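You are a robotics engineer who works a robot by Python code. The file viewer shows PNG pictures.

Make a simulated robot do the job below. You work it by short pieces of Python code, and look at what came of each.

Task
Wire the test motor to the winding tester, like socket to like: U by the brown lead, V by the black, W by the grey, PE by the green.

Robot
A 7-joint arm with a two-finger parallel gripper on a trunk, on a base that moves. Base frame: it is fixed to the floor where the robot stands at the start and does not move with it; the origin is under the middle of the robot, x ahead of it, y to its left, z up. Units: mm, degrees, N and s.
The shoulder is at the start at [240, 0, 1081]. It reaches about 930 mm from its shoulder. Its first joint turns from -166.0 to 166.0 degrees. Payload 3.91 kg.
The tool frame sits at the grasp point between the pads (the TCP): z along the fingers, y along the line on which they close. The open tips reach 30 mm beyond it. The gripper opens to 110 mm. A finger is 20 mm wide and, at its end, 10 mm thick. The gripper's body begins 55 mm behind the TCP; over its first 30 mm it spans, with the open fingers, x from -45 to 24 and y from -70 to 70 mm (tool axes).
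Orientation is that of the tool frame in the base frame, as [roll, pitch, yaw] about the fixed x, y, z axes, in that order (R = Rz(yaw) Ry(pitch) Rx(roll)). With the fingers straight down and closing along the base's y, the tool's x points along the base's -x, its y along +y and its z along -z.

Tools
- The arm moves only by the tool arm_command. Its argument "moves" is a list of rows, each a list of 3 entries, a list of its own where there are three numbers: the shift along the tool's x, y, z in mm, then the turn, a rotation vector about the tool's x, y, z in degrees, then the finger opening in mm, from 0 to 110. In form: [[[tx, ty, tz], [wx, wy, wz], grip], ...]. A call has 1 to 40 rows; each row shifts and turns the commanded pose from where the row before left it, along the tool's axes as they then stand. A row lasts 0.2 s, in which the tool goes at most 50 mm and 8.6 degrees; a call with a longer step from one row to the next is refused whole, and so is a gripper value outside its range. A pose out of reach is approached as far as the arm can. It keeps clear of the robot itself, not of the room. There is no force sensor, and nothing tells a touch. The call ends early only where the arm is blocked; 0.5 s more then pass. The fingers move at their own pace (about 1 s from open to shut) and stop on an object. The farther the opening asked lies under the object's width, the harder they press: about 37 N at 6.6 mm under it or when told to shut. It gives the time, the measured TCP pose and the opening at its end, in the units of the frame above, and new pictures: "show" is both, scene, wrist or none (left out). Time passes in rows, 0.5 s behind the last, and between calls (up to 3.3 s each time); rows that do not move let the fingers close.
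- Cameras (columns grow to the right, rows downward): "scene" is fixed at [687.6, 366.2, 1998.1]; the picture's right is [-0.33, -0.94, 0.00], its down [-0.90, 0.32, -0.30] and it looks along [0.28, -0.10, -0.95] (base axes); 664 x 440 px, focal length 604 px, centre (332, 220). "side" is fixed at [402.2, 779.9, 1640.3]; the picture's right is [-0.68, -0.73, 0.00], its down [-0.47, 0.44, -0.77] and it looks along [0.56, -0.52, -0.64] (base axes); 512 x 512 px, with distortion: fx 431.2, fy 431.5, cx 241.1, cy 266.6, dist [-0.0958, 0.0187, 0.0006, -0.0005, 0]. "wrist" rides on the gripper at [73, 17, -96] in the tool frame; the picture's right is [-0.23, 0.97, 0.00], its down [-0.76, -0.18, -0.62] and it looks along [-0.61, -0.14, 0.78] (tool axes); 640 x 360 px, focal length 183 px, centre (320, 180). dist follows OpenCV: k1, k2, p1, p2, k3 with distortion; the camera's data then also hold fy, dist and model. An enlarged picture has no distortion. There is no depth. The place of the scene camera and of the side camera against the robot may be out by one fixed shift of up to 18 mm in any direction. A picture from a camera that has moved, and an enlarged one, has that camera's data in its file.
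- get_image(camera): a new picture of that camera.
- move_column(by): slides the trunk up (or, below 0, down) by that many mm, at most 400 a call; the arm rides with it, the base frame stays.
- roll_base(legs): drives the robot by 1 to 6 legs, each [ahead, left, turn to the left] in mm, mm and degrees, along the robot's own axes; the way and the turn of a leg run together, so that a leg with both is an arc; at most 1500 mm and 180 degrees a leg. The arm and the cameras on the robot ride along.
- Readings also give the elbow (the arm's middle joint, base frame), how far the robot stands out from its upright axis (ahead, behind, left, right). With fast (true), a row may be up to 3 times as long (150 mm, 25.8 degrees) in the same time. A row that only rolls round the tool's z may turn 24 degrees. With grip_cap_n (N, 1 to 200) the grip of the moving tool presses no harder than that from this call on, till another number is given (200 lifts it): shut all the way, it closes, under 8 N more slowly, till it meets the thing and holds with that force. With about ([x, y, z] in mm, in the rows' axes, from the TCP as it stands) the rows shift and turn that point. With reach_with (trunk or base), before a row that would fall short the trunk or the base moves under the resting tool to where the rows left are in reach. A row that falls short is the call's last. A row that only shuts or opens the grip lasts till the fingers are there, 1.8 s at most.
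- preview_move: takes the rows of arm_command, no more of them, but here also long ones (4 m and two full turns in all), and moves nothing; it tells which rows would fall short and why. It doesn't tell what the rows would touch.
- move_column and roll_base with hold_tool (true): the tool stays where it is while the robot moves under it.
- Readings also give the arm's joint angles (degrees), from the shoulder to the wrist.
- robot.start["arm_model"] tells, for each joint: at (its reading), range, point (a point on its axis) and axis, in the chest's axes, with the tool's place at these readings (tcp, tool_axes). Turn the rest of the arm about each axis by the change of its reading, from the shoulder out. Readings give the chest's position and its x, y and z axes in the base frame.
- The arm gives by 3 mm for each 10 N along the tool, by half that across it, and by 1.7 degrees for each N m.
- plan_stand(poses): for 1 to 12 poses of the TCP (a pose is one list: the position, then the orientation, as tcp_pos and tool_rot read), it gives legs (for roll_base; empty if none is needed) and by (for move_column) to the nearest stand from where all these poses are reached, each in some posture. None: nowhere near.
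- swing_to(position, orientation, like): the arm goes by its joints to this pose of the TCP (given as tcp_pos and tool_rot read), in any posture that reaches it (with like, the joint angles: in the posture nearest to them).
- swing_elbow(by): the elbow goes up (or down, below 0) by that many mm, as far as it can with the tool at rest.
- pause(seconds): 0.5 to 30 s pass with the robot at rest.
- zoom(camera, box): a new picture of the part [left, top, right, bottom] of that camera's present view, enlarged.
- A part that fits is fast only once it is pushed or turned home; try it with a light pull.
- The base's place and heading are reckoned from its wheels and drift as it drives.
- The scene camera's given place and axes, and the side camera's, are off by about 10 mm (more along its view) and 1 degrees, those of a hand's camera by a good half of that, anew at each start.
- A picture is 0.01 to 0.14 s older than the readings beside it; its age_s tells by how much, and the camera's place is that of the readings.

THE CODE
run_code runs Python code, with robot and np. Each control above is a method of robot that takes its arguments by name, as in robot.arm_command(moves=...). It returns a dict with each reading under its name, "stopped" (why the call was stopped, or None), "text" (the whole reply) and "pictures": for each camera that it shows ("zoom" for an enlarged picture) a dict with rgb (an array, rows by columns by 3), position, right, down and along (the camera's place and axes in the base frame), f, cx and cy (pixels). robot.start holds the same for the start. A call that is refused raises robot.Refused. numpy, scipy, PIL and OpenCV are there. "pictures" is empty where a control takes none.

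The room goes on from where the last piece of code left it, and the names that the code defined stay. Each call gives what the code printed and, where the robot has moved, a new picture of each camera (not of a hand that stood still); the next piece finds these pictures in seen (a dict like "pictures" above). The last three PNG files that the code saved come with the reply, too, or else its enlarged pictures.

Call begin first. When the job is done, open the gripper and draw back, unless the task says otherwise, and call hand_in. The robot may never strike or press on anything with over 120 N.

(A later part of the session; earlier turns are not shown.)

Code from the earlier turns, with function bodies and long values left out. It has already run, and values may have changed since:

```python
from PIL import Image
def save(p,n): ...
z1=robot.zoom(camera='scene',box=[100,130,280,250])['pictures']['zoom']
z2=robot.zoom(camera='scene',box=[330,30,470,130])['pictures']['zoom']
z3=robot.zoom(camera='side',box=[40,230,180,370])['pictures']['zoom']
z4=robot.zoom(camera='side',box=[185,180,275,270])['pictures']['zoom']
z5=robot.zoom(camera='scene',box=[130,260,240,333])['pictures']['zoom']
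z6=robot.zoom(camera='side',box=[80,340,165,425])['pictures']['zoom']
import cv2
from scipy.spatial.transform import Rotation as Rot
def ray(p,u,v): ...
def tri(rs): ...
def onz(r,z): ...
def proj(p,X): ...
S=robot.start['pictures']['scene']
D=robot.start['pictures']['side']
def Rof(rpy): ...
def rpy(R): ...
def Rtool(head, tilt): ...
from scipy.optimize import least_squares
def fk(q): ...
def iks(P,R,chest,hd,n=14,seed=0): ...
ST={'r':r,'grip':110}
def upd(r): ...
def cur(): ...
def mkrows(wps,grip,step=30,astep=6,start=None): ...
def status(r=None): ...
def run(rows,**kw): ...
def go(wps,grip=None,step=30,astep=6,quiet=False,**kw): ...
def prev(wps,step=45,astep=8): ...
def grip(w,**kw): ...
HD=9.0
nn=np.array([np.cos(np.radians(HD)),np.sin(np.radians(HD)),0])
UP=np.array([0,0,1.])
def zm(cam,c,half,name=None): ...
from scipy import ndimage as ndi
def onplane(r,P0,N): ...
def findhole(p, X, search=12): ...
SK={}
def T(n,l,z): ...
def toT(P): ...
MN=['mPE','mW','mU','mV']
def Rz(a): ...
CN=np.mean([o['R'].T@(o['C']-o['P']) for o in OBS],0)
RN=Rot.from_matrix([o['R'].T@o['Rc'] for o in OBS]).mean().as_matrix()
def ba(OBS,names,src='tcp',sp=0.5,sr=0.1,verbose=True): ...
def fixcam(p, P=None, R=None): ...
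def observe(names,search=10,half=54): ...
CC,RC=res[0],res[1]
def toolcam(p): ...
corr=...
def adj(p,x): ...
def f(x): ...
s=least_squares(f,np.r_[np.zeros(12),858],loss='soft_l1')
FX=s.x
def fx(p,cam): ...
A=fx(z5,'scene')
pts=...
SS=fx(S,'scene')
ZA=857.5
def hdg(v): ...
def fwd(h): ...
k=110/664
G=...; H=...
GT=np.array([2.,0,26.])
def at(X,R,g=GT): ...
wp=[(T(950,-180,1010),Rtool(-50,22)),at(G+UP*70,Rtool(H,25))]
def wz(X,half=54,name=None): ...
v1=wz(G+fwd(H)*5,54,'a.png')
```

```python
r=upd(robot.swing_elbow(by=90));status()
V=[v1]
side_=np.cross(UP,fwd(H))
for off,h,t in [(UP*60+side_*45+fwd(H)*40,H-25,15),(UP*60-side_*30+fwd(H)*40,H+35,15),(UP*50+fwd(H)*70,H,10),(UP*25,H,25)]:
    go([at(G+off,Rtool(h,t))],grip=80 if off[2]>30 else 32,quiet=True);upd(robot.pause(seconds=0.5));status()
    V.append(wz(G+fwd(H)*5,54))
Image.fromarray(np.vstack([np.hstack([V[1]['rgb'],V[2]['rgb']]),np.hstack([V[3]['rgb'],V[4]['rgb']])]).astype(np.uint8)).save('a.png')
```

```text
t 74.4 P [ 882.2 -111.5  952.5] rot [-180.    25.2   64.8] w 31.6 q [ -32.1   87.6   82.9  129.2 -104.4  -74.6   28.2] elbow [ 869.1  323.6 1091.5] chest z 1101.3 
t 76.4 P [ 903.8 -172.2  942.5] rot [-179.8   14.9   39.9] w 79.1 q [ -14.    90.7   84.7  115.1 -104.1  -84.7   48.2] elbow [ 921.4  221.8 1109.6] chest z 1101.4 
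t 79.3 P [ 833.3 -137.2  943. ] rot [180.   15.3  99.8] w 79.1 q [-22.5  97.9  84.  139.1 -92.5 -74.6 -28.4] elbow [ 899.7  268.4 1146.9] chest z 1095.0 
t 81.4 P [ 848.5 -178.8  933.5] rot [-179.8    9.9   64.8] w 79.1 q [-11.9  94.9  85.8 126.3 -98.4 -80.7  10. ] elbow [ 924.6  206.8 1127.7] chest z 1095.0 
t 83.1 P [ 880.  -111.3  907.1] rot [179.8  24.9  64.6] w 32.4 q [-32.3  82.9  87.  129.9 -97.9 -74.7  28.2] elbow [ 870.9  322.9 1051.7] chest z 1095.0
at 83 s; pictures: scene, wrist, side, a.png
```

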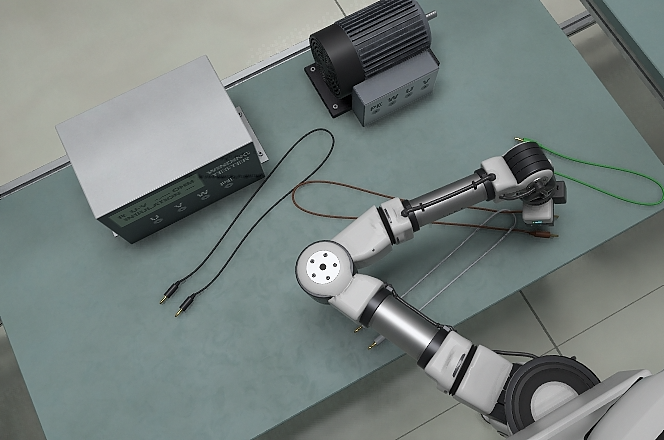

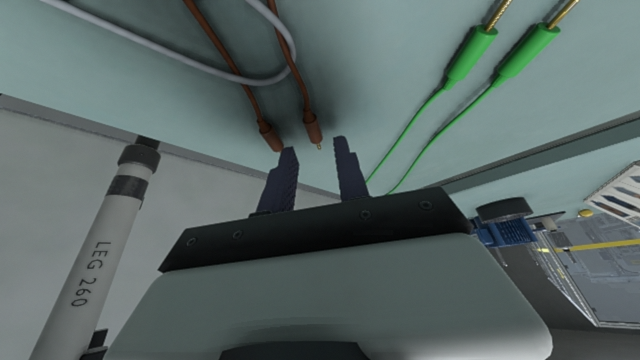

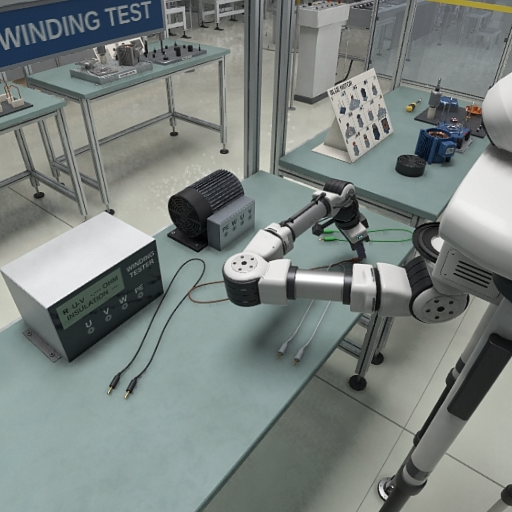

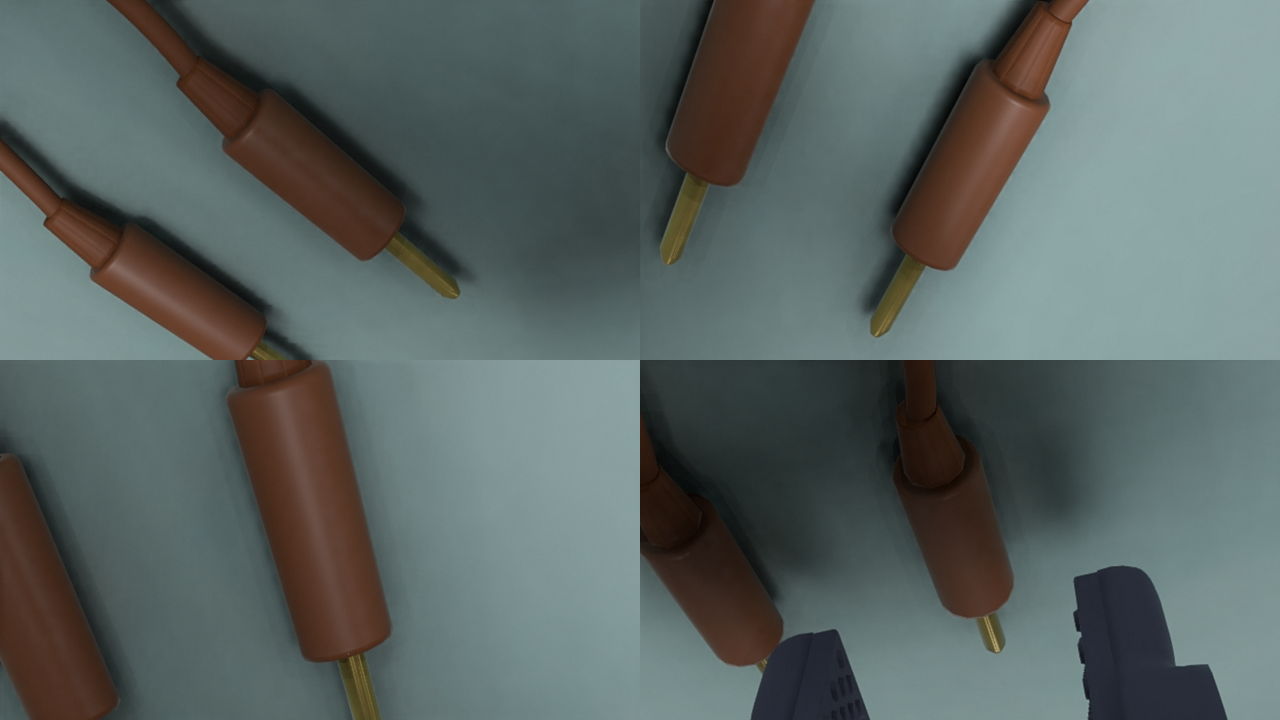

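```python
SH=dict(rb=6.5,Lb=28.,rp=2.,Lp=18.)
def projs(p,X):
    d=np.asarray(X)-p['position'];c=np.c_[d@p['right'],d@p['down'],d@p['along']]
    return np.c_[p['cx']+p['f']*c[:,0]/c[:,2],p['cy']+p['f']*c[:,1]/c[:,2]]
ANG=np.linspace(0,2*np.pi,48,endpoint=False)
def hull(p,B,d,prof):
    e1=np.cross(d,[0.3,0.5,0.81]);e1/=np.linalg.norm(e1);e2=np.cross(d,e1)
    circ=np.outer(np.cos(ANG),e1)+np.outer(np.sin(ANG),e2)
    X=np.vstack([B+s*d+r*circ for s,r in prof]);uv=projs(p,X)
    idx=cv2.convexHull(uv.astype(np.float32),returnPoints=False)[:,0]
    return uv[idx]
def parts(p,B,d,sh):
    rb,Lb,rp,Lp=sh['rb'],sh['Lb'],sh['rp'],sh['Lp']
    return [hull(p,B,d,[(0,rb-.7),(-.7,rb),(-Lb+.7,rb),(-Lb,rb-.7)]),hull(p,B,d,[(0,rp),(Lp-2.5,rp),(Lp,0.7)]),hull(p,B,d,[(-Lb,4.3),(-Lb-10,3.),(-Lb-16,3.)])]
def sdist(poly,pts):
    e=np.roll(poly,-1,0)-poly;L=np.linalg.norm(e,axis=1);k=L>1e-4;e=e[k]/L[k,None];a=poly[k]
    nrm=np.c_[e[:,1],-e[:,0]]
    if ((poly.mean(0)-a)*nrm).sum(1).mean()>0:nrm=-nrm
    dd=pts@nrm.T-(a*nrm).sum(1);i=dd.argmax(1)
    return dd[np.arange(len(pts)),i],nrm[i]
def samples(poly,ds=3):
    pp=np.vstack([poly,poly[:1]]);s=np.r_[0,np.cumsum(np.linalg.norm(np.diff(pp,axis=0),axis=1))]
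    t=np.arange(0,s[-1],ds);return np.c_[np.interp(t,s,pp[:,0]),np.interp(t,s,pp[:,1])]
def fingers(p,w):
    out=[];q=toolcam(p)
    for sg in(-1,1):
        X=np.array([(x,sg*(w/2+y),z) for x in(-10,10) for y in(0.6,11) for z in(-50,29.5)]+[(x,sg*(w/2+15),z) for x in(-10,10) for z in(-50,10)])
        uv=projs(q,X);out.append(uv[cv2.convexHull(uv.astype(np.float32),returnPoints=False)[:,0]])
    return out
def edges(p,B,d,sh,srch,w,use=(0,1)):
    lab=cv2.cvtColor(cv2.GaussianBlur(np.asarray(p['rgb']).astype(np.float32)/255,(0,0),0.8),cv2.COLOR_RGB2Lab)*np.array([0.6,1,1],np.float32)
    PP=parts(p,B,d,sh);F=fingers(p,w) if w is not None else [];out=[]
    for i in (0,1):
        if i not in use: out.append(np.zeros((0,2)));continue
        pts=samples(PP[i],3 if i==0 else 1.5);_,nr=sdist(PP[i],pts)
        k=(pts[:,0]>3)&(pts[:,0]<lab.shape[1]-3)&(pts[:,1]>3)&(pts[:,1]<lab.shape[0]-3)
        for j,Q in enumerate(PP+F):
            if j!=i:k&=sdist(Q,pts)[0]>(3 if j<3 else 2)
        pts=pts[k];nr=nr[k]
        if len(pts)==0: out.append(np.zeros((0,2)));continue
        t=np.arange(-srch,srch+.01,.5)
        xy=pts[:,None,:]+t[None,:,None]*nr[:,None,:]-.5
        pr=np.stack([ndi.map_coordinates(lab[:,:,c],[xy[...,1],xy[...,0]],order=1,mode='nearest') for c in range(3)],-1)
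        g=np.linalg.norm(np.gradient(pr,axis=1),axis=2)
        j=np.argmax(g*np.exp(-.5*(t/(srch*1.0))**2),1);ok=(j>0)&(j<len(t)-1)&(g[np.arange(len(j)),j]>0.6)
        j=np.clip(j,1,len(t)-2);ii=np.arange(len(j));a_,b_,c_=g[ii,j-1],g[ii,j],g[ii,j+1]
        off=np.clip(0.5*(a_-c_)/np.minimum(a_-2*b_+c_,-1e-6),-1,1)*.5
        out.append((pts+(t[j]+off)[:,None]*nr)[ok])
    return out
def dirv(h,e): return fwd(h)*np.cos(np.radians(e))+UP*np.sin(np.radians(e))
def overlay(p,B,d,sh=None,E=None,sc=2):
    im=cv2.resize(np.asarray(p['rgb']).astype(np.uint8),None,fx=sc,fy=sc,interpolation=cv2.INTER_CUBIC)
    for Q in parts(p,B,d,sh or SH)[:2]: cv2.polylines(im,[np.round((Q*sc-.5)*16).astype(np.int32)],True,(255,255,0),1,cv2.LINE_AA,4)
    if E is not None:
        for e in np.vstack(E): cv2.circle(im,tuple(int(v) for v in e*sc),1,(255,0,0),-1)
    return im
WS=[32,79,79,79,32]
x=np.r_[G+fwd(H)*17.5,H,0,6.5,28,2,18,np.zeros(3*len(V))]
def un(x): return x[:3],dirv(x[3],x[4]),dict(rb=x[5],Lb=x[6],rp=x[7],Lp=x[8])
for srch in [20,12,8,5,3,3]:
    B,d,sh=un(x);E=[edges(p,B+x[9+3*i:12+3*i],d,sh,srch,w) for i,(p,w) in enumerate(zip(V,WS))]
    def f(x):
        B,d,sh=un(x);res=[x[9:]/0.15]
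        if srch>6: res.append((x[5:9]-[6.5,28,2,18])*50)
        for i,(p,e) in enumerate(zip(V,E)):
            PP=parts(p,B+x[9+3*i:12+3*i],d,sh)
            for j in(0,1):
                if len(e[j]):res.append(sdist(PP[j],e[j])[0])
        return np.concatenate(res)
    s=least_squares(f,x,loss='soft_l1',f_scale=1.0,diff_step=None,x_scale=1.0,max_nfev=25);x=s.x
    print(srch,np.round(x[:9],2).tolist(),round(np.median(np.abs(s.fun)),2))
print(np.round(x[9:].reshape(-1,3),2).tolist())
B,d,sh=un(x)
ims=[overlay(p,B+x[9+3*i:12+3*i],d,sh,None,1) for i,p in enumerate(V)]
Image.fromarray(np.vstack([np.hstack(ims[1:3]),np.hstack(ims[3:5])])).save('a.png')
```

```text
20 [869.6, -134.76, 857.34, -115.56, 0.37, 6.37, 28.08, 1.83, 17.98] 0.28
12 [869.6, -134.74, 857.38, -115.53, 0.36, 6.37, 28.12, 1.84, 17.96] 0.28
8 [869.63, -134.72, 857.43, -115.53, 0.37, 6.37, 28.11, 1.84, 17.97] 0.27
5 [869.57, -134.82, 857.38, -115.52, 0.41, 6.37, 28.26, 1.84, 17.77] 0.28
3 [869.6, -134.77, 857.43, -115.52, 0.38, 6.36, 28.29, 1.84, 17.77] 0.29
3 [869.6, -134.75, 857.46, -115.52, 0.38, 6.36, 28.29, 1.84, 17.77] 0.3
[[0.26, -0.61, -0.11], [-0.22, -1.06, 0.72], [0.08, 0.14, 0.37], [-0.11, 0.18, -0.77], [0.01, 0.09, -0.06]]
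at 83 s; pictures: a.png
```

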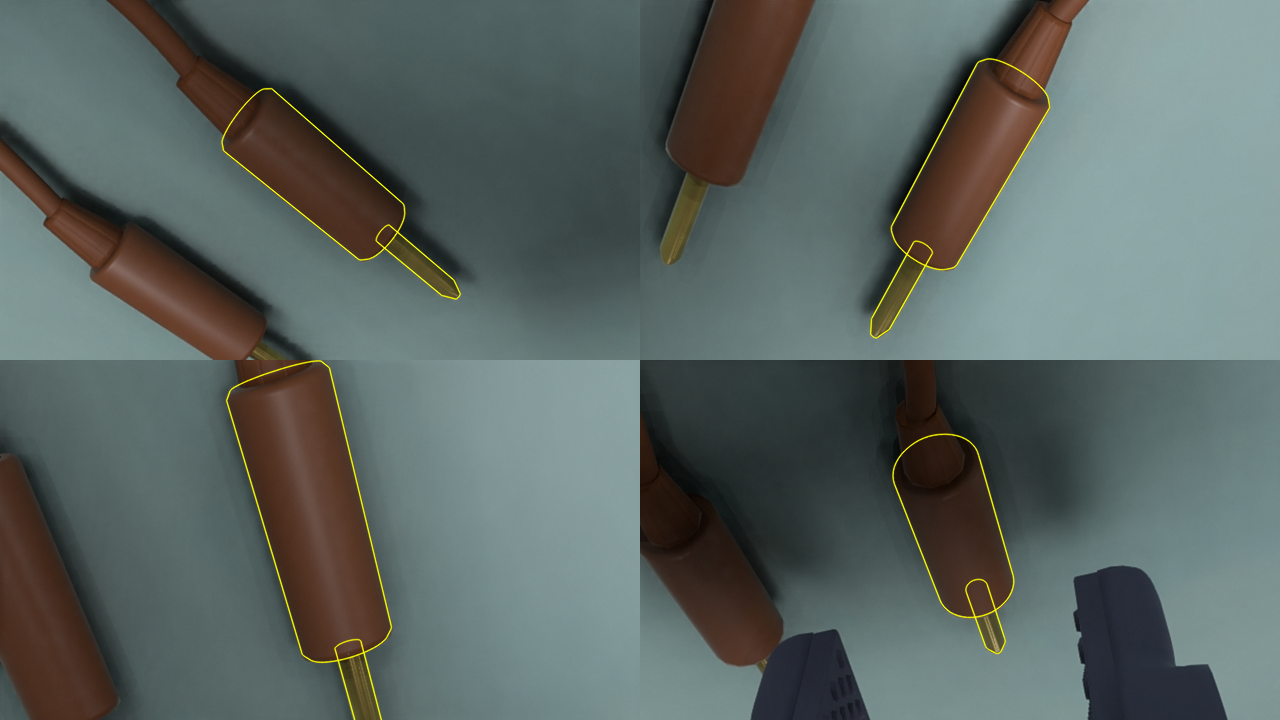

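```python
SH=dict(rb=6.38,Lb=28.2,rp=1.85,Lp=17.8);ZA=857.4
def fit_table(p,B,h,w,srchs=(20,12,7,4,3),sz=0.15,se=0.5):
    x=np.r_[B,h,0.]
    for srch in srchs:
        E=edges(p,x[:3],dirv(x[3],x[4]),SH,srch,w)
        def f(x):
            PP=parts(p,x[:3],dirv(x[3],x[4]),SH)
            return np.concatenate([[(x[2]-ZA)/sz*3,x[4]/se*3]]+[sdist(PP[j],E[j])[0] for j in(0,1) if len(E[j])])
        s=least_squares(f,x,loss=lambda z:np.array([np.where(np.arange(len(z))<2,z,2*(np.sqrt(1+z)-1)),np.where(np.arange(len(z))<2,1,(1+z)**-.5),np.where(np.arange(len(z))<2,0,-.5*(1+z)**-1.5)]),max_nfev=25);x=s.x
    print('plug B',x[:3],'h %.1f e %.1f'%(x[3],x[4]),'res %.2f'%np.median(np.abs(s.fun)),[len(e) for e in E])
    return x[:3],x[3],x[4],E
GT=np.array([2.,0,27.]);GB=17.
def shift(dP,dRw=None,**kw):
    P,R=cur()
    return go([(P+np.array(dP),R if dRw is None else dRw@R)],**kw)
def servo_to(Pm,Rm,Pt,Rt,**kw):
    # move by the difference between the tool pose seen (Pm,Rm) and wanted (Pt,Rt)
    rows=mkrows([(Pt,Rt)],ST['grip'],kw.get('step',10),kw.get('astep',4),start=(Pm,Rm))
    r=run(rows);upd(robot.pause(seconds=0.5));status();return r
B,H,e,E=fit_table(V[-1],B,-115.5,32)
G=B-fwd(H)*GB
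servo_to(V[-1]['P'],V[-1]['R'],*at(G+UP*6,Rtool(H,25),GT))
p=wz(G+fwd(H)*5);B,H,e,E=fit_table(p,B,H,32,(8,5,3))
print('grip point in tool',p['R'].T@(B-fwd(H)*GB-p['P']),p['R'].T@fwd(H)*100)
Image.fromarray(overlay(p,B,dirv(H,e))).save('a.png')
```

```text
plug B [ 869.6 -134.6  857.4] h -115.6 e 0.2 res 0.34 [128, 58]
t 84.4 P [ 881.4 -109.8  888.7] rot [180.   24.9  64.2] w 32.4 q [-32.7  81.4  89.4 129.6 -95.8 -74.   29.6] elbow [ 865.8  322.2 1044.1] chest z 1095.0 
plug B [ 870.7 -134.   857.3] h -115.6 e 0.1 res 0.51 [126, 48]
grip point in tool [ 5.4  0.8 31.8] [-90.7   0.4  42.1]
at 84 s; pictures: scene, wrist, side, a.png
```

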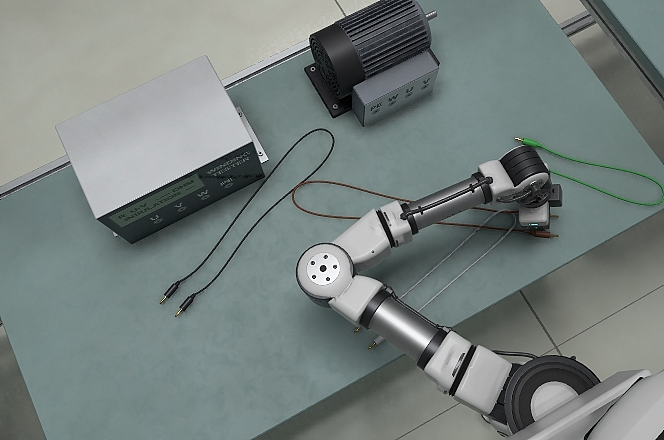

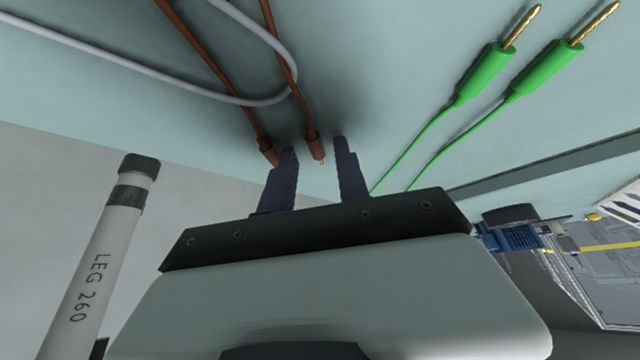

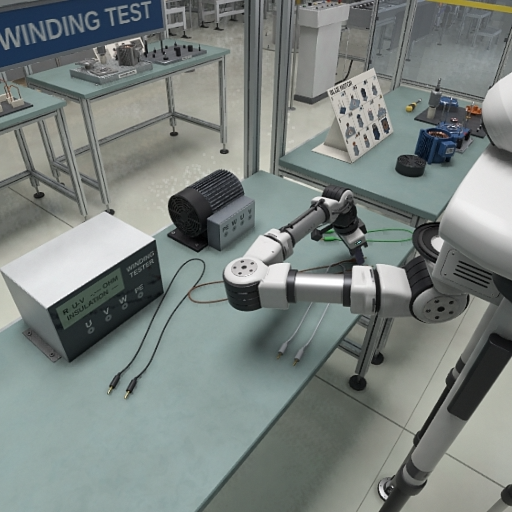

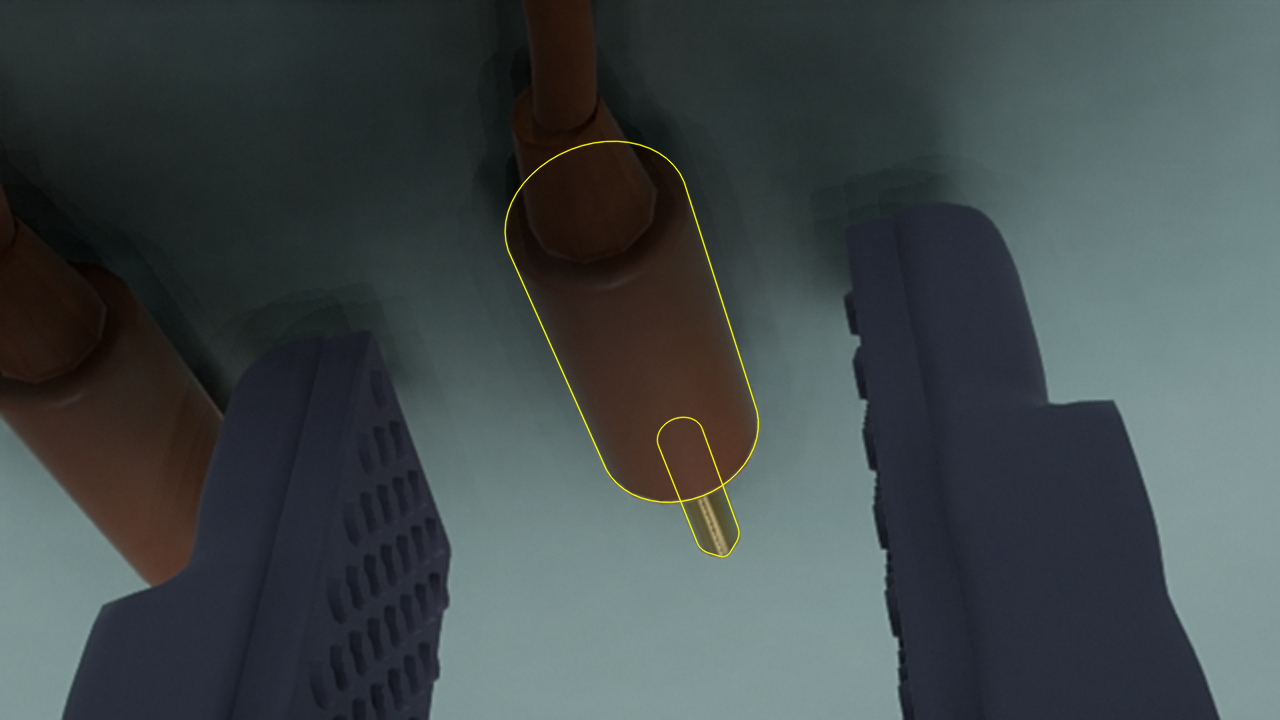

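```python
G=B-fwd(H)*GB
servo_to(p['P'],p['R'],*at(G,Rtool(H,25),GT),step=3)
p0=toolcam(zm('wrist',(318,160),54))
grip(16);grip(0)
p1=toolcam(zm('wrist',(318,160),54))
shift(UP*15,step=5);upd(robot.pause(seconds=0.5))
p2=toolcam(zm('wrist',(318,160),54))
Image.fromarray(np.vstack([np.hstack([p0['rgb'],p1['rgb']]),np.hstack([p2['rgb'],p2['rgb']*0])]).astype(np.uint8)).save('a.png')
```

```text
t 85.7 P [ 882.4 -109.2  884.3] rot [-180.    24.9   64.7] w 32.4 q [-32.9  81.   90.2 129.5 -94.8 -73.7  29.5] elbow [ 865.5  324.3 1038.8] chest z 1095.0 
t 86.5 P [ 882.5 -109.2  884.3] rot [-180.    24.9   64.7] w 16.4 q [-32.9  81.   90.2 129.5 -94.8 -73.7  29.5] elbow [ 865.5  324.3 1038.8] chest z 1095.0 
t 87.3 P [ 882.5 -109.2  884.3] rot [-180.    24.9   64.7] w 11.3 q [-32.9  81.   90.2 129.5 -94.9 -73.7  29.5] elbow [ 865.5  324.3 1038.8] chest z 1095.0 
t 88.2 P [ 882.5 -109.7  897.5] rot [-180.    24.9   64.7] w 11.3 q [-32.6  81.7  88.1 129.5 -96.6 -74.7  29. ] elbow [ 864.8  326.7 1044.5] chest z 1095.0
at 89 s; pictures: scene, wrist, side, a.png
```

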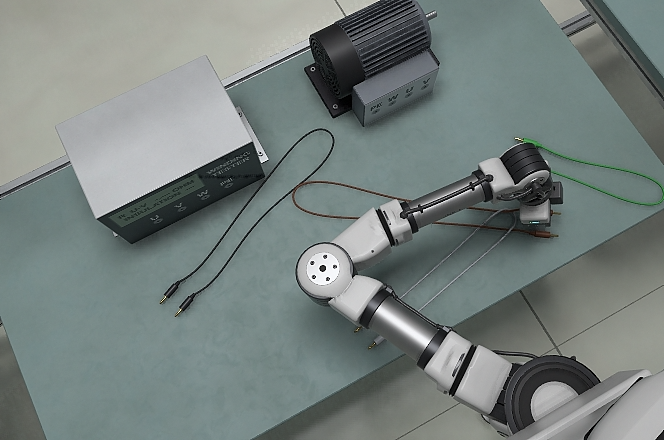

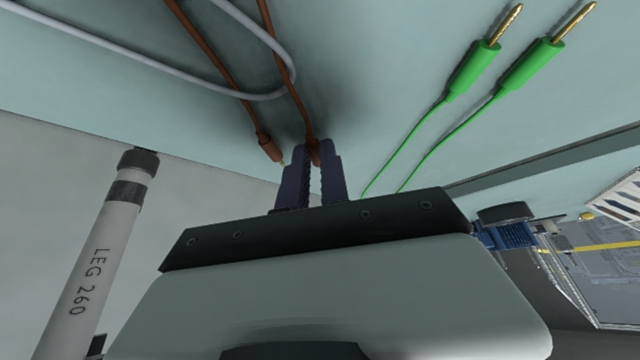

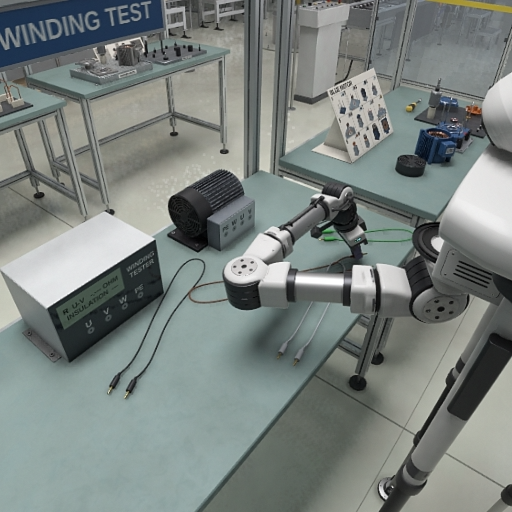

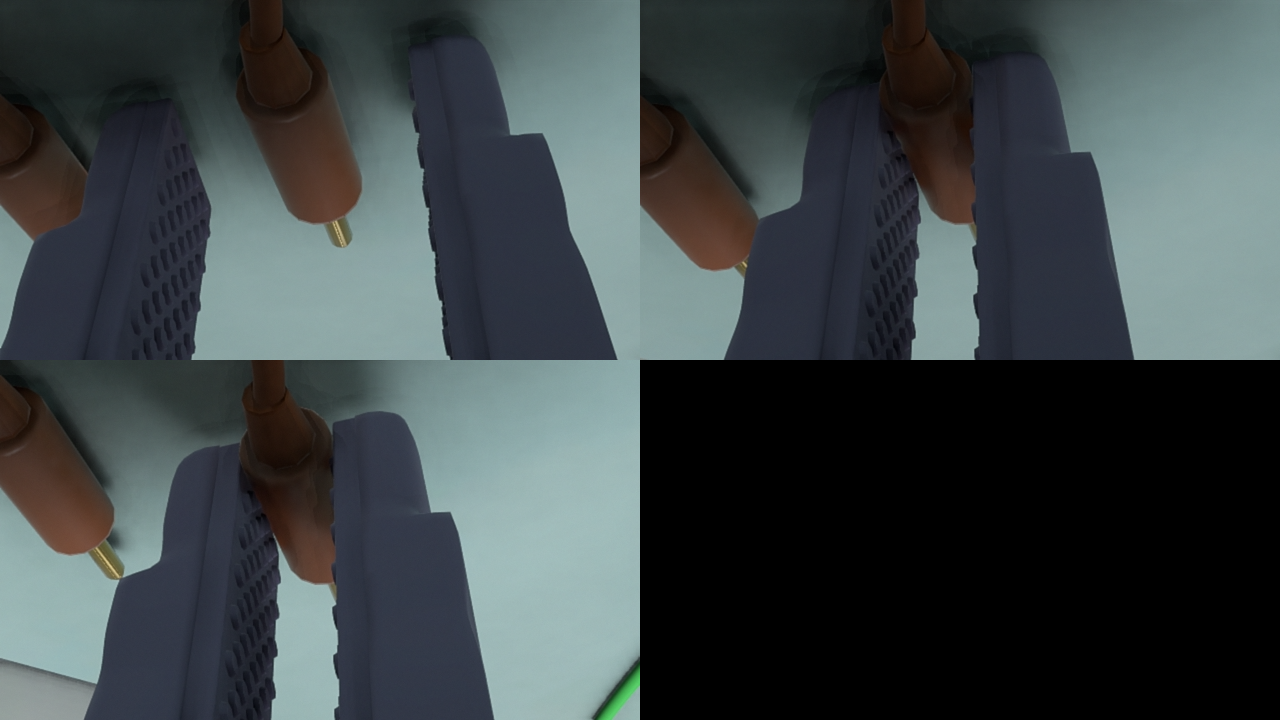

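```python
def fingers(p,w):
    out=[];q=toolcam(p)
    for sg in(-1,1):
        X=np.array([(x,sg*(w/2+y),z) for x in(-10,10) for y in(-0.1,11) for z in(-50,29.7)]+[(x,sg*(w/2+15),z) for x in(-10,10) for z in(-50,10)])
        uv=projs(q,X);out.append(uv[cv2.convexHull(uv.astype(np.float32),returnPoints=False)[:,0]])
    return out
def dtool(t,yw): 
    t=np.radians(t);yw=np.radians(yw)
    return np.array([-np.cos(t)*np.cos(yw),np.sin(yw),np.sin(t)*np.cos(yw)])
def robust(nq):
    def loss(z):
        q=np.arange(len(z))<nq
        return np.array([np.where(q,z,2*(np.sqrt(1+z)-1)),np.where(q,1,(1+z)**-.5),np.where(q,0,-.5*(1+z)**-1.5)])
    return loss
def fit_hand(p,x0,w,sig,srchs=(8,5,3,3),use=(0,1),quiet=False):
    x=np.array(x0,float);x0=x.copy();sig=np.array(sig,float)
    for srch in srchs:
        E=edges(p,x[:3],dtool(x[3],x[4]),SH,srch,w,use)
        def f(x):
            PP=parts(p,x[:3],dtool(x[3],x[4]),SH)
            return np.concatenate([(x-x0)/sig*2]+[sdist(PP[j],E[j])[0] for j in(0,1) if len(E[j])])
        s=least_squares(f,x,loss=robust(5),max_nfev=25);x=s.x
    d=dtool(x[3],x[4])
    if not quiet: print('in hand',np.round(x,2).tolist(),'tip',np.round(x[:3]+d*SH['Lp'],2).tolist(),'grip',np.round(x[:3]-d*GB,2).tolist(),'res %.2f'%np.median(np.abs(s.fun)),[len(e) for e in E])
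    return x,E
X0=np.r_[GT+dtool(25,0)*GB,25,0]
x0,E0=fit_hand(p0,X0,32,[3,3,3,3,3])
x0b,E0=fit_hand(p0,X0,32,[1,1,1,.3,1])
x1,E1=fit_hand(p1,x0b,11.3,[1,1,1,1,1])
x2,E2=fit_hand(p2,x0b,11.3,[1,1,1,1,1])
Image.fromarray(np.hstack([overlay(p0,x0b[:3],dtool(*x0b[3:]),None,E0,3)[:,500:1300],overlay(p2,x2[:3],dtool(*x2[3:]),None,E2,3)[:,500:1300]])[:900]).save('a.png')
```

```text
in hand [-14.76, -0.7, 35.43, 24.09, -0.11] tip [-31.01, -0.73, 42.7] grip [0.76, -0.67, 28.49] res 0.24 [124, 45]
in hand [-14.23, -0.58, 34.63, 24.71, -0.24] tip [-30.4, -0.65, 42.07] grip [1.21, -0.5, 27.52] res 0.32 [125, 44]
in hand [-14.38, -0.04, 34.6, 24.69, -0.07] tip [-30.56, -0.06, 42.03] grip [1.06, -0.02, 27.49] res 0.30 [23, 0]
in hand [-14.46, -0.05, 34.66, 24.86, 0.09] tip [-30.61, -0.02, 42.15] grip [0.97, -0.07, 27.52] res 0.27 [23, 0]
at 89 s; pictures: a.png
```

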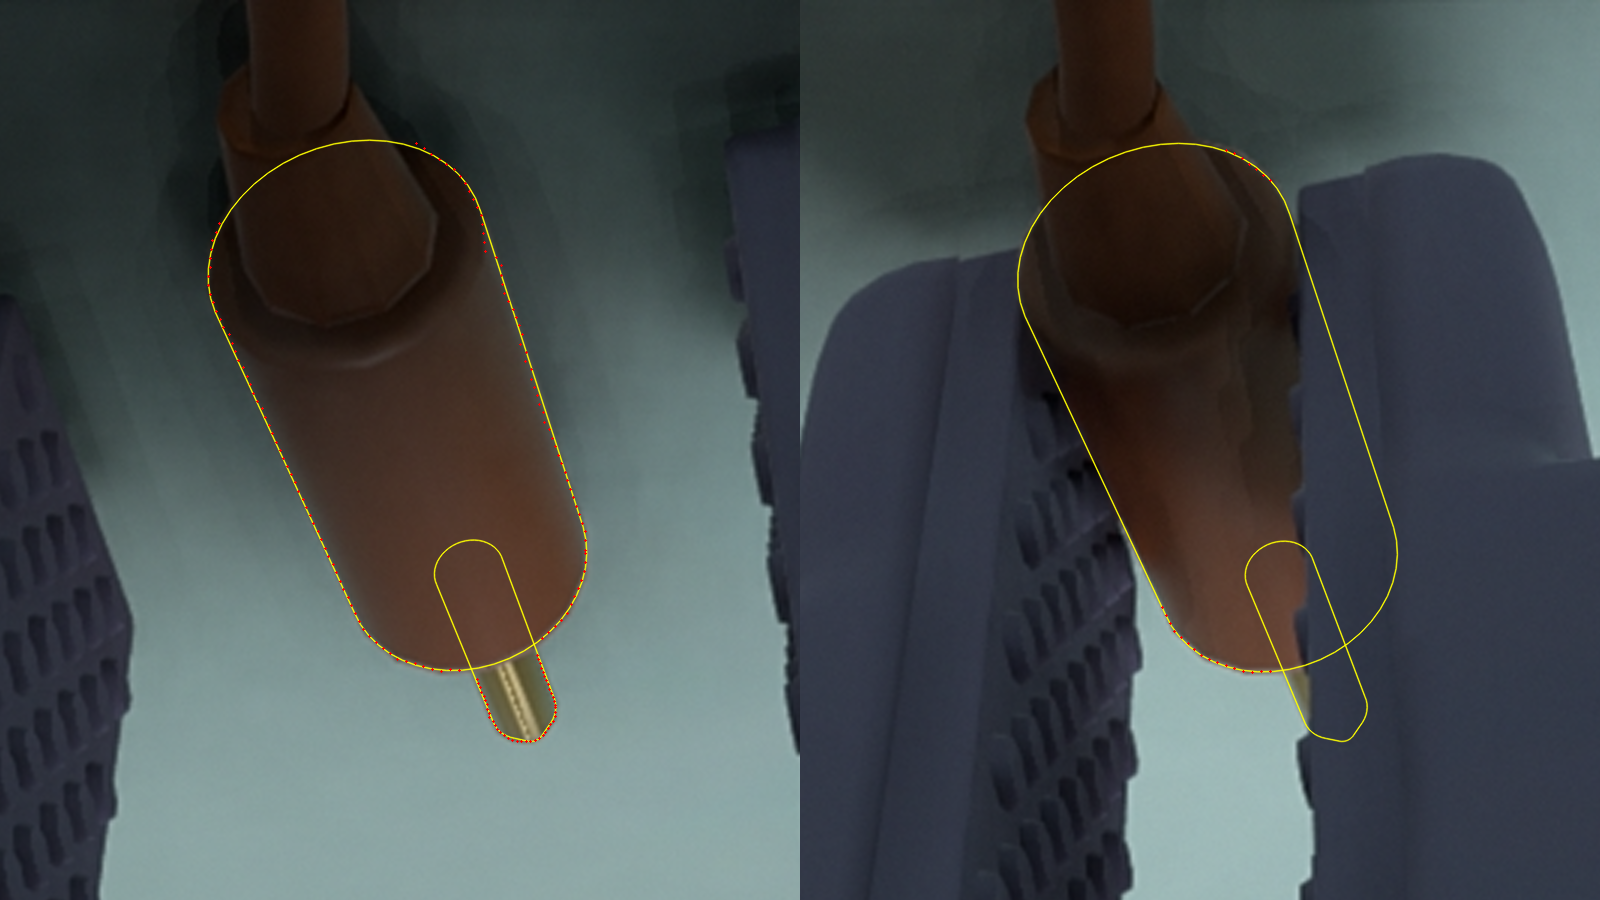

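```python
XH=x2.copy()
def tip_t(): return XH[:3]+dtool(XH[3],XH[4])*SH['Lp']
def Rins():
    R=Rtool(HD,XH[3]);d=R@dtool(XH[3],XH[4])
    return Rz(HD-hdg(d))@R
P,R=cur()
wp=[(P+UP*40,R),at(T(950,-230,925),Rtool(-50,25),tip_t()),at(T(1060,-160,920),Rtool(0,25),tip_t()),at(SK['mU']-nn*60,Rins(),tip_t())]
prev(wp)
go(wp,step=15,astep=4);upd(robot.pause(seconds=0.5))
p=toolcam(zm('wrist',(318,160),54));x3,E=fit_hand(p,XH,11.3,[1,1,1,1,1])
Image.fromarray(overlay(p,x3[:3],dtool(*x3[3:]),None,E,2)).save('a.png')
```

```text
every row is in reach
t 96.7 P [1087.1   24.7  924.8] rot [-179.6   24.8 -171.1] w 11.3 q [-36.1  86.6  88.5 117.2 -63.2 -88.4 -80.2] elbow [ 856.9  344.8 1095.2] chest z 1114.5 
in hand [-14.37, -0.02, 34.48, 24.56, -0.01] tip [-30.56, -0.02, 41.88] grip [1.09, -0.01, 27.42] res 0.29 [23, 0]
at 97 s; pictures: scene, wrist, side, a.png
```

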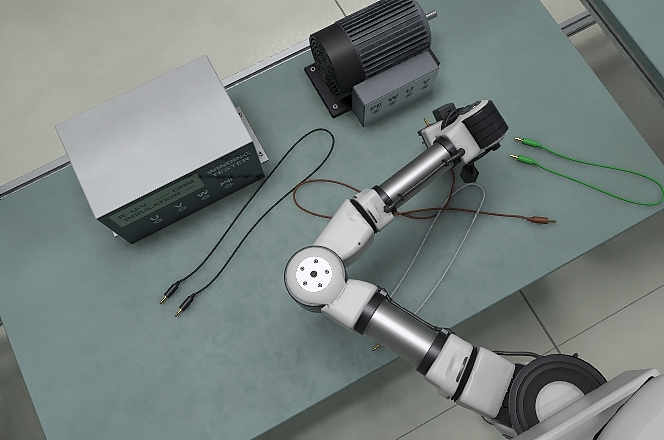

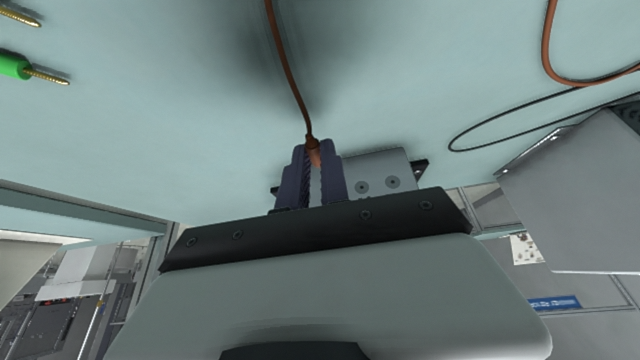

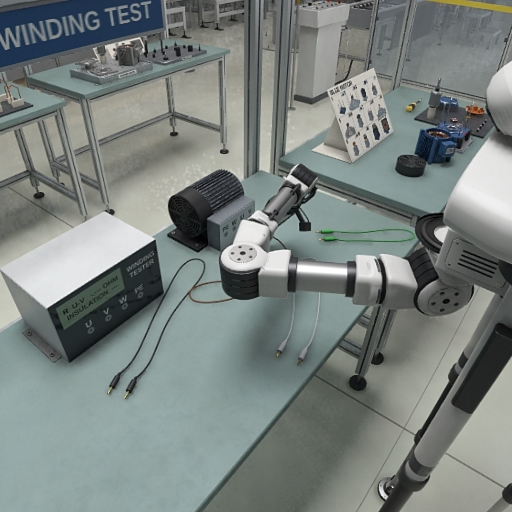

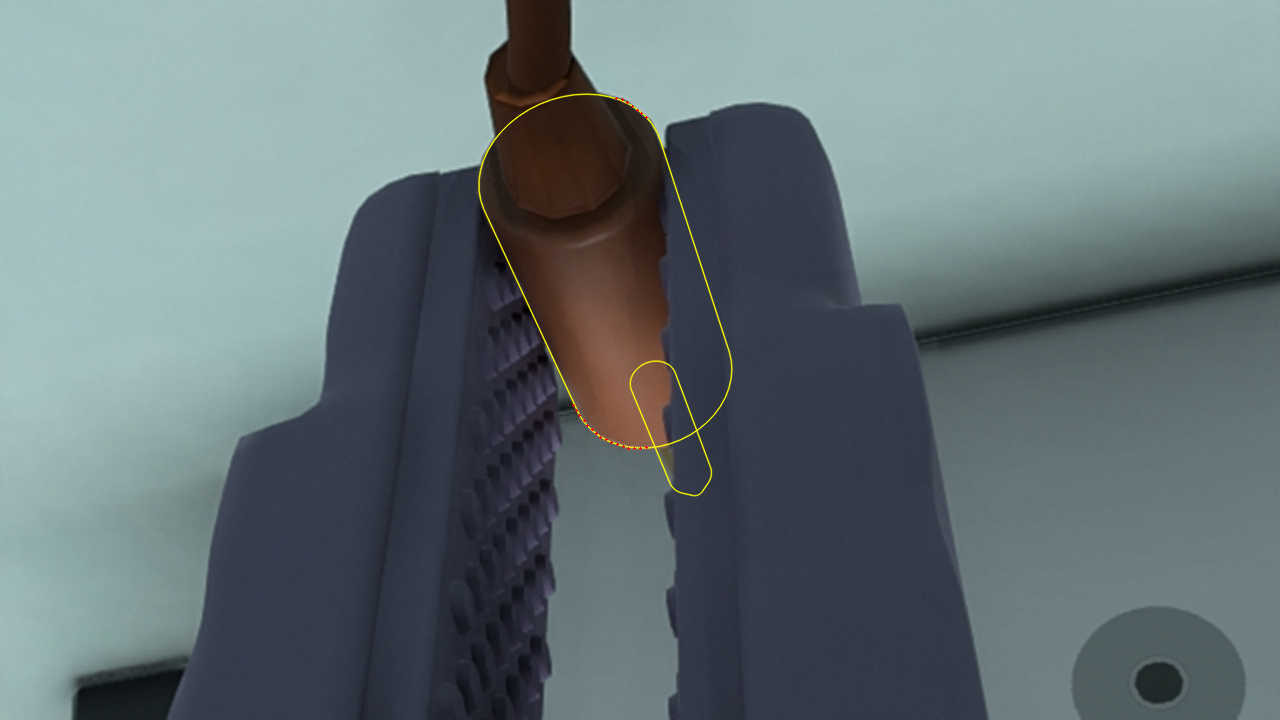

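```python
def locate(names,target,sp=1.0,search=4):
    o=observe(names,search)
    Rn=o['Rc']@RN.T;Rm=Rot.from_matrix([Rn,o['R']]).mean().as_matrix();Pm=(o['P']+o['C']-Rn@CN)/2
    def f(e):
        R=Rm@Rot.from_rotvec(np.radians(e[3:])).as_matrix();P=Pm+e[:3]
        res=list(e[:3]/sp)+list(e[3:]/0.06)
        for n,xy in o['xy'].items():
            d=RC.T@(R.T@(SK[n]-P)-CC);res+=list((d[:2]/d[2]-xy)/0.0006)
        return np.array(res)
    s=least_squares(f,np.zeros(6));e=s.x
    R=Rm@Rot.from_rotvec(np.radians(e[3:])).as_matrix();P=Pm+e[:3]
    tip=P+R@tip_t();d=R@dtool(XH[3],XH[4])
    print('seen',list(o['xy']),'corr',np.round(toT(e[:3]),2).tolist(),'cost %.1f'%s.cost,'| tip-socket (n,l,z)',np.round(toT(tip-SK[target]),2).tolist(),'head %.2f elev %.2f'%(hdg(d)-HD,np.degrees(np.arcsin(d[2]))))
    return P,R
def approach(names,target,dn,step=5):
    P,R=locate(names,target)
    servo_to(P,R,*at(SK[target]+nn*dn,Rins(),tip_t()),step=step)
XH=(x2+x3)/2
approach(MN,'mU',-20);approach(MN,'mU',-5,3);P,R=locate(MN,'mU')
def views(X,name='b.png'):
    a=fx(zm('scene',proj(SS,X),28),'scene');b=fx(zm('side',proj(fx(D,'side'),X),22),'side')
    ia=np.asarray(a['rgb']).astype(np.uint8);ib=cv2.resize(np.asarray(b['rgb']).astype(np.uint8),(440,440))
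    Image.fromarray(np.hstack([ia,ib])).save(name);return a,b
a,b=views(SK['mU']-nn*15)
```

```text
seen ['mPE', 'mW'] corr [0.22, -0.2, 0.51] cost 0.2 | tip-socket (n,l,z) [-59.22, -1.23, -0.6] head -0.17 elev 0.08
t 99.8 P [1125.9   32.5  926.1] rot [ 179.9   24.3 -171.2] w 11.3 q [-34.1  86.3  87.8 109.6 -63.7 -86.9 -74.8] elbow [ 865.4  331.5 1093.7] chest z 1114.6 
seen ['mPE', 'mW'] corr [-0.34, -0.38, -0.28] cost 0.2 | tip-socket (n,l,z) [-20.4, 0.16, -1.0] head -0.07 elev -0.38
t 102.0 P [1140.8   34.9  925.8] rot [-179.8   24.8 -171. ] w 11.3 q [-33.4  88.3  87.6 106.8 -65.5 -85.3 -73.4] elbow [ 865.1  330.5 1094.3] chest z 1105.8 
seen ['mPE', 'mW'] corr [0.32, 0.11, 0.88] cost 0.5 | tip-socket (n,l,z) [-4.55, 0.26, 0.7] head -0.08 elev 0.07
at 102 s; pictures: scene, wrist, side, b.png
```

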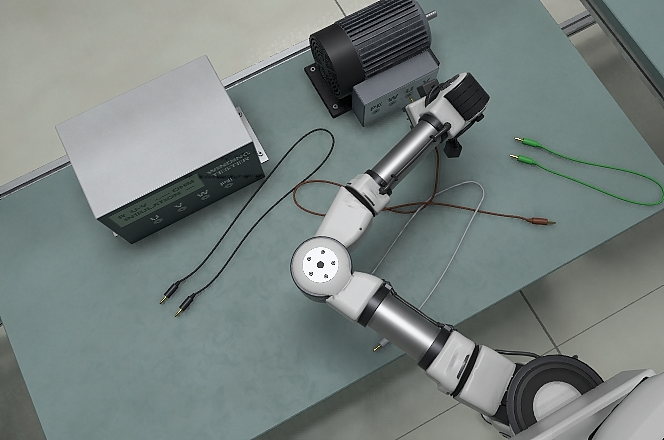

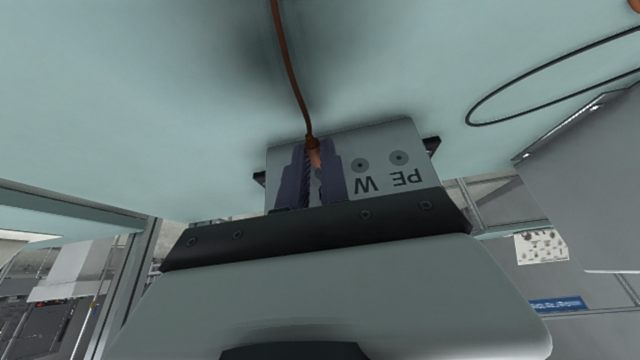

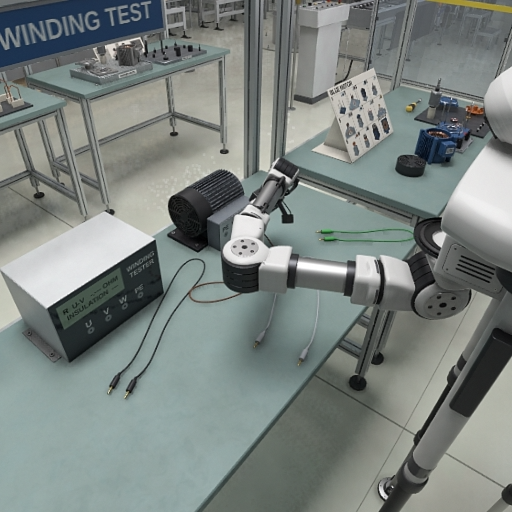

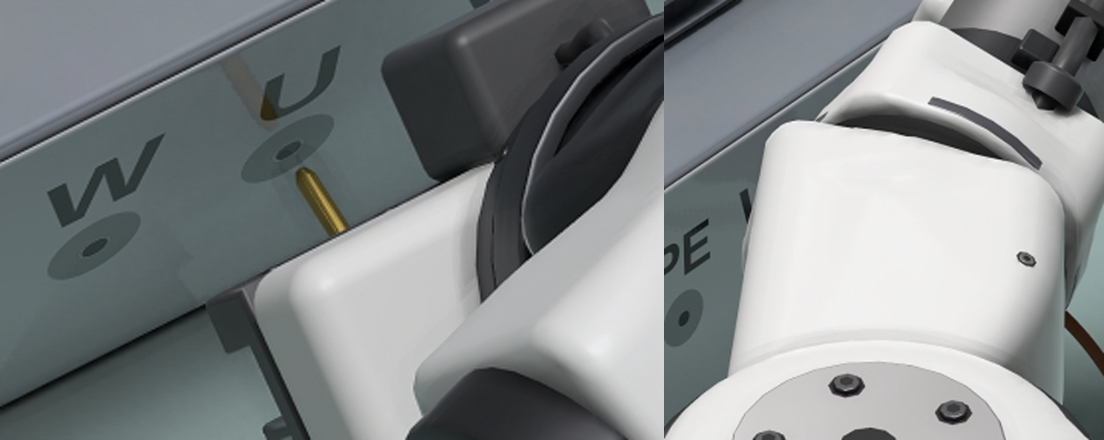

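```python
def nudge(d,step=1.5):
    P,R=cur();d=T(*d);n=max(1,int(np.ceil(np.linalg.norm(d)/step)))
    run([[[float(v) for v in R.T@d/n],[0,0,0],float(ST['grip'])]]*n);upd(robot.pause(seconds=0.5));status()
def off(P,R,target): return toT(P+R@tip_t()-SK[target])
def check(name=None,w=None):
    p=toolcam(zm('wrist',(318,160),54));x,E=fit_hand(p,XH,w or ST['r']['gripper_width'],[1.5,1,1.5,1.5,1],srchs=(12,8,5,3))
    if name: Image.fromarray(overlay(p,x[:3],dtool(*x[3:]),None,E,2)).save(name)
    return x
e=off(P,R,'mU');nudge([-1.5-e[0],-e[1],-e[2]*.7]);P,R=locate(MN,'mU');e=off(P,R,'mU')
if np.hypot(e[1],e[2])<0.9:
    nudge([5-e[0],-e[1]*.5,-e[2]*.5]);P,R=locate(MN,'mU');check('a.png')
a,b=views(SK['mU']-nn*15)
```

```text
t 103.5 P [1144.3   34.7  926.5] rot [-179.8   24.8 -171. ] w 11.3 q [-33.2  88.3  87.6 106.1 -65.5 -85.2 -72.9] elbow [ 865.7  326.8 1096.2] chest z 1105.8 
seen ['mPE', 'mW'] corr [-0.34, 0.12, 0.14] cost 0.1 | tip-socket (n,l,z) [-1.14, -0.08, 0.56] head -0.08 elev 0.05
t 105.3 P [1149.7   36.1  925.9] rot [-179.8   24.8 -171. ] w 11.3 q [-32.7  88.2  87.5 104.7 -65.5 -84.9 -72. ] elbow [ 867.6  326.6 1094.3] chest z 1105.8 
seen ['mPE', 'mW'] corr [0.65, 0.27, 0.0] cost 0.3 | tip-socket (n,l,z) [4.89, -0.09, 0.38] head -0.05 elev 0.02
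in hand [-14.34, 0.02, 34.13, 24.06, 0.07] tip [-30.59, 0.05, 41.39] grip [1.19, 0.0, 27.2] res 0.15 [24, 0]
at 105 s; pictures: scene, wrist, side, a.png, b.png
```

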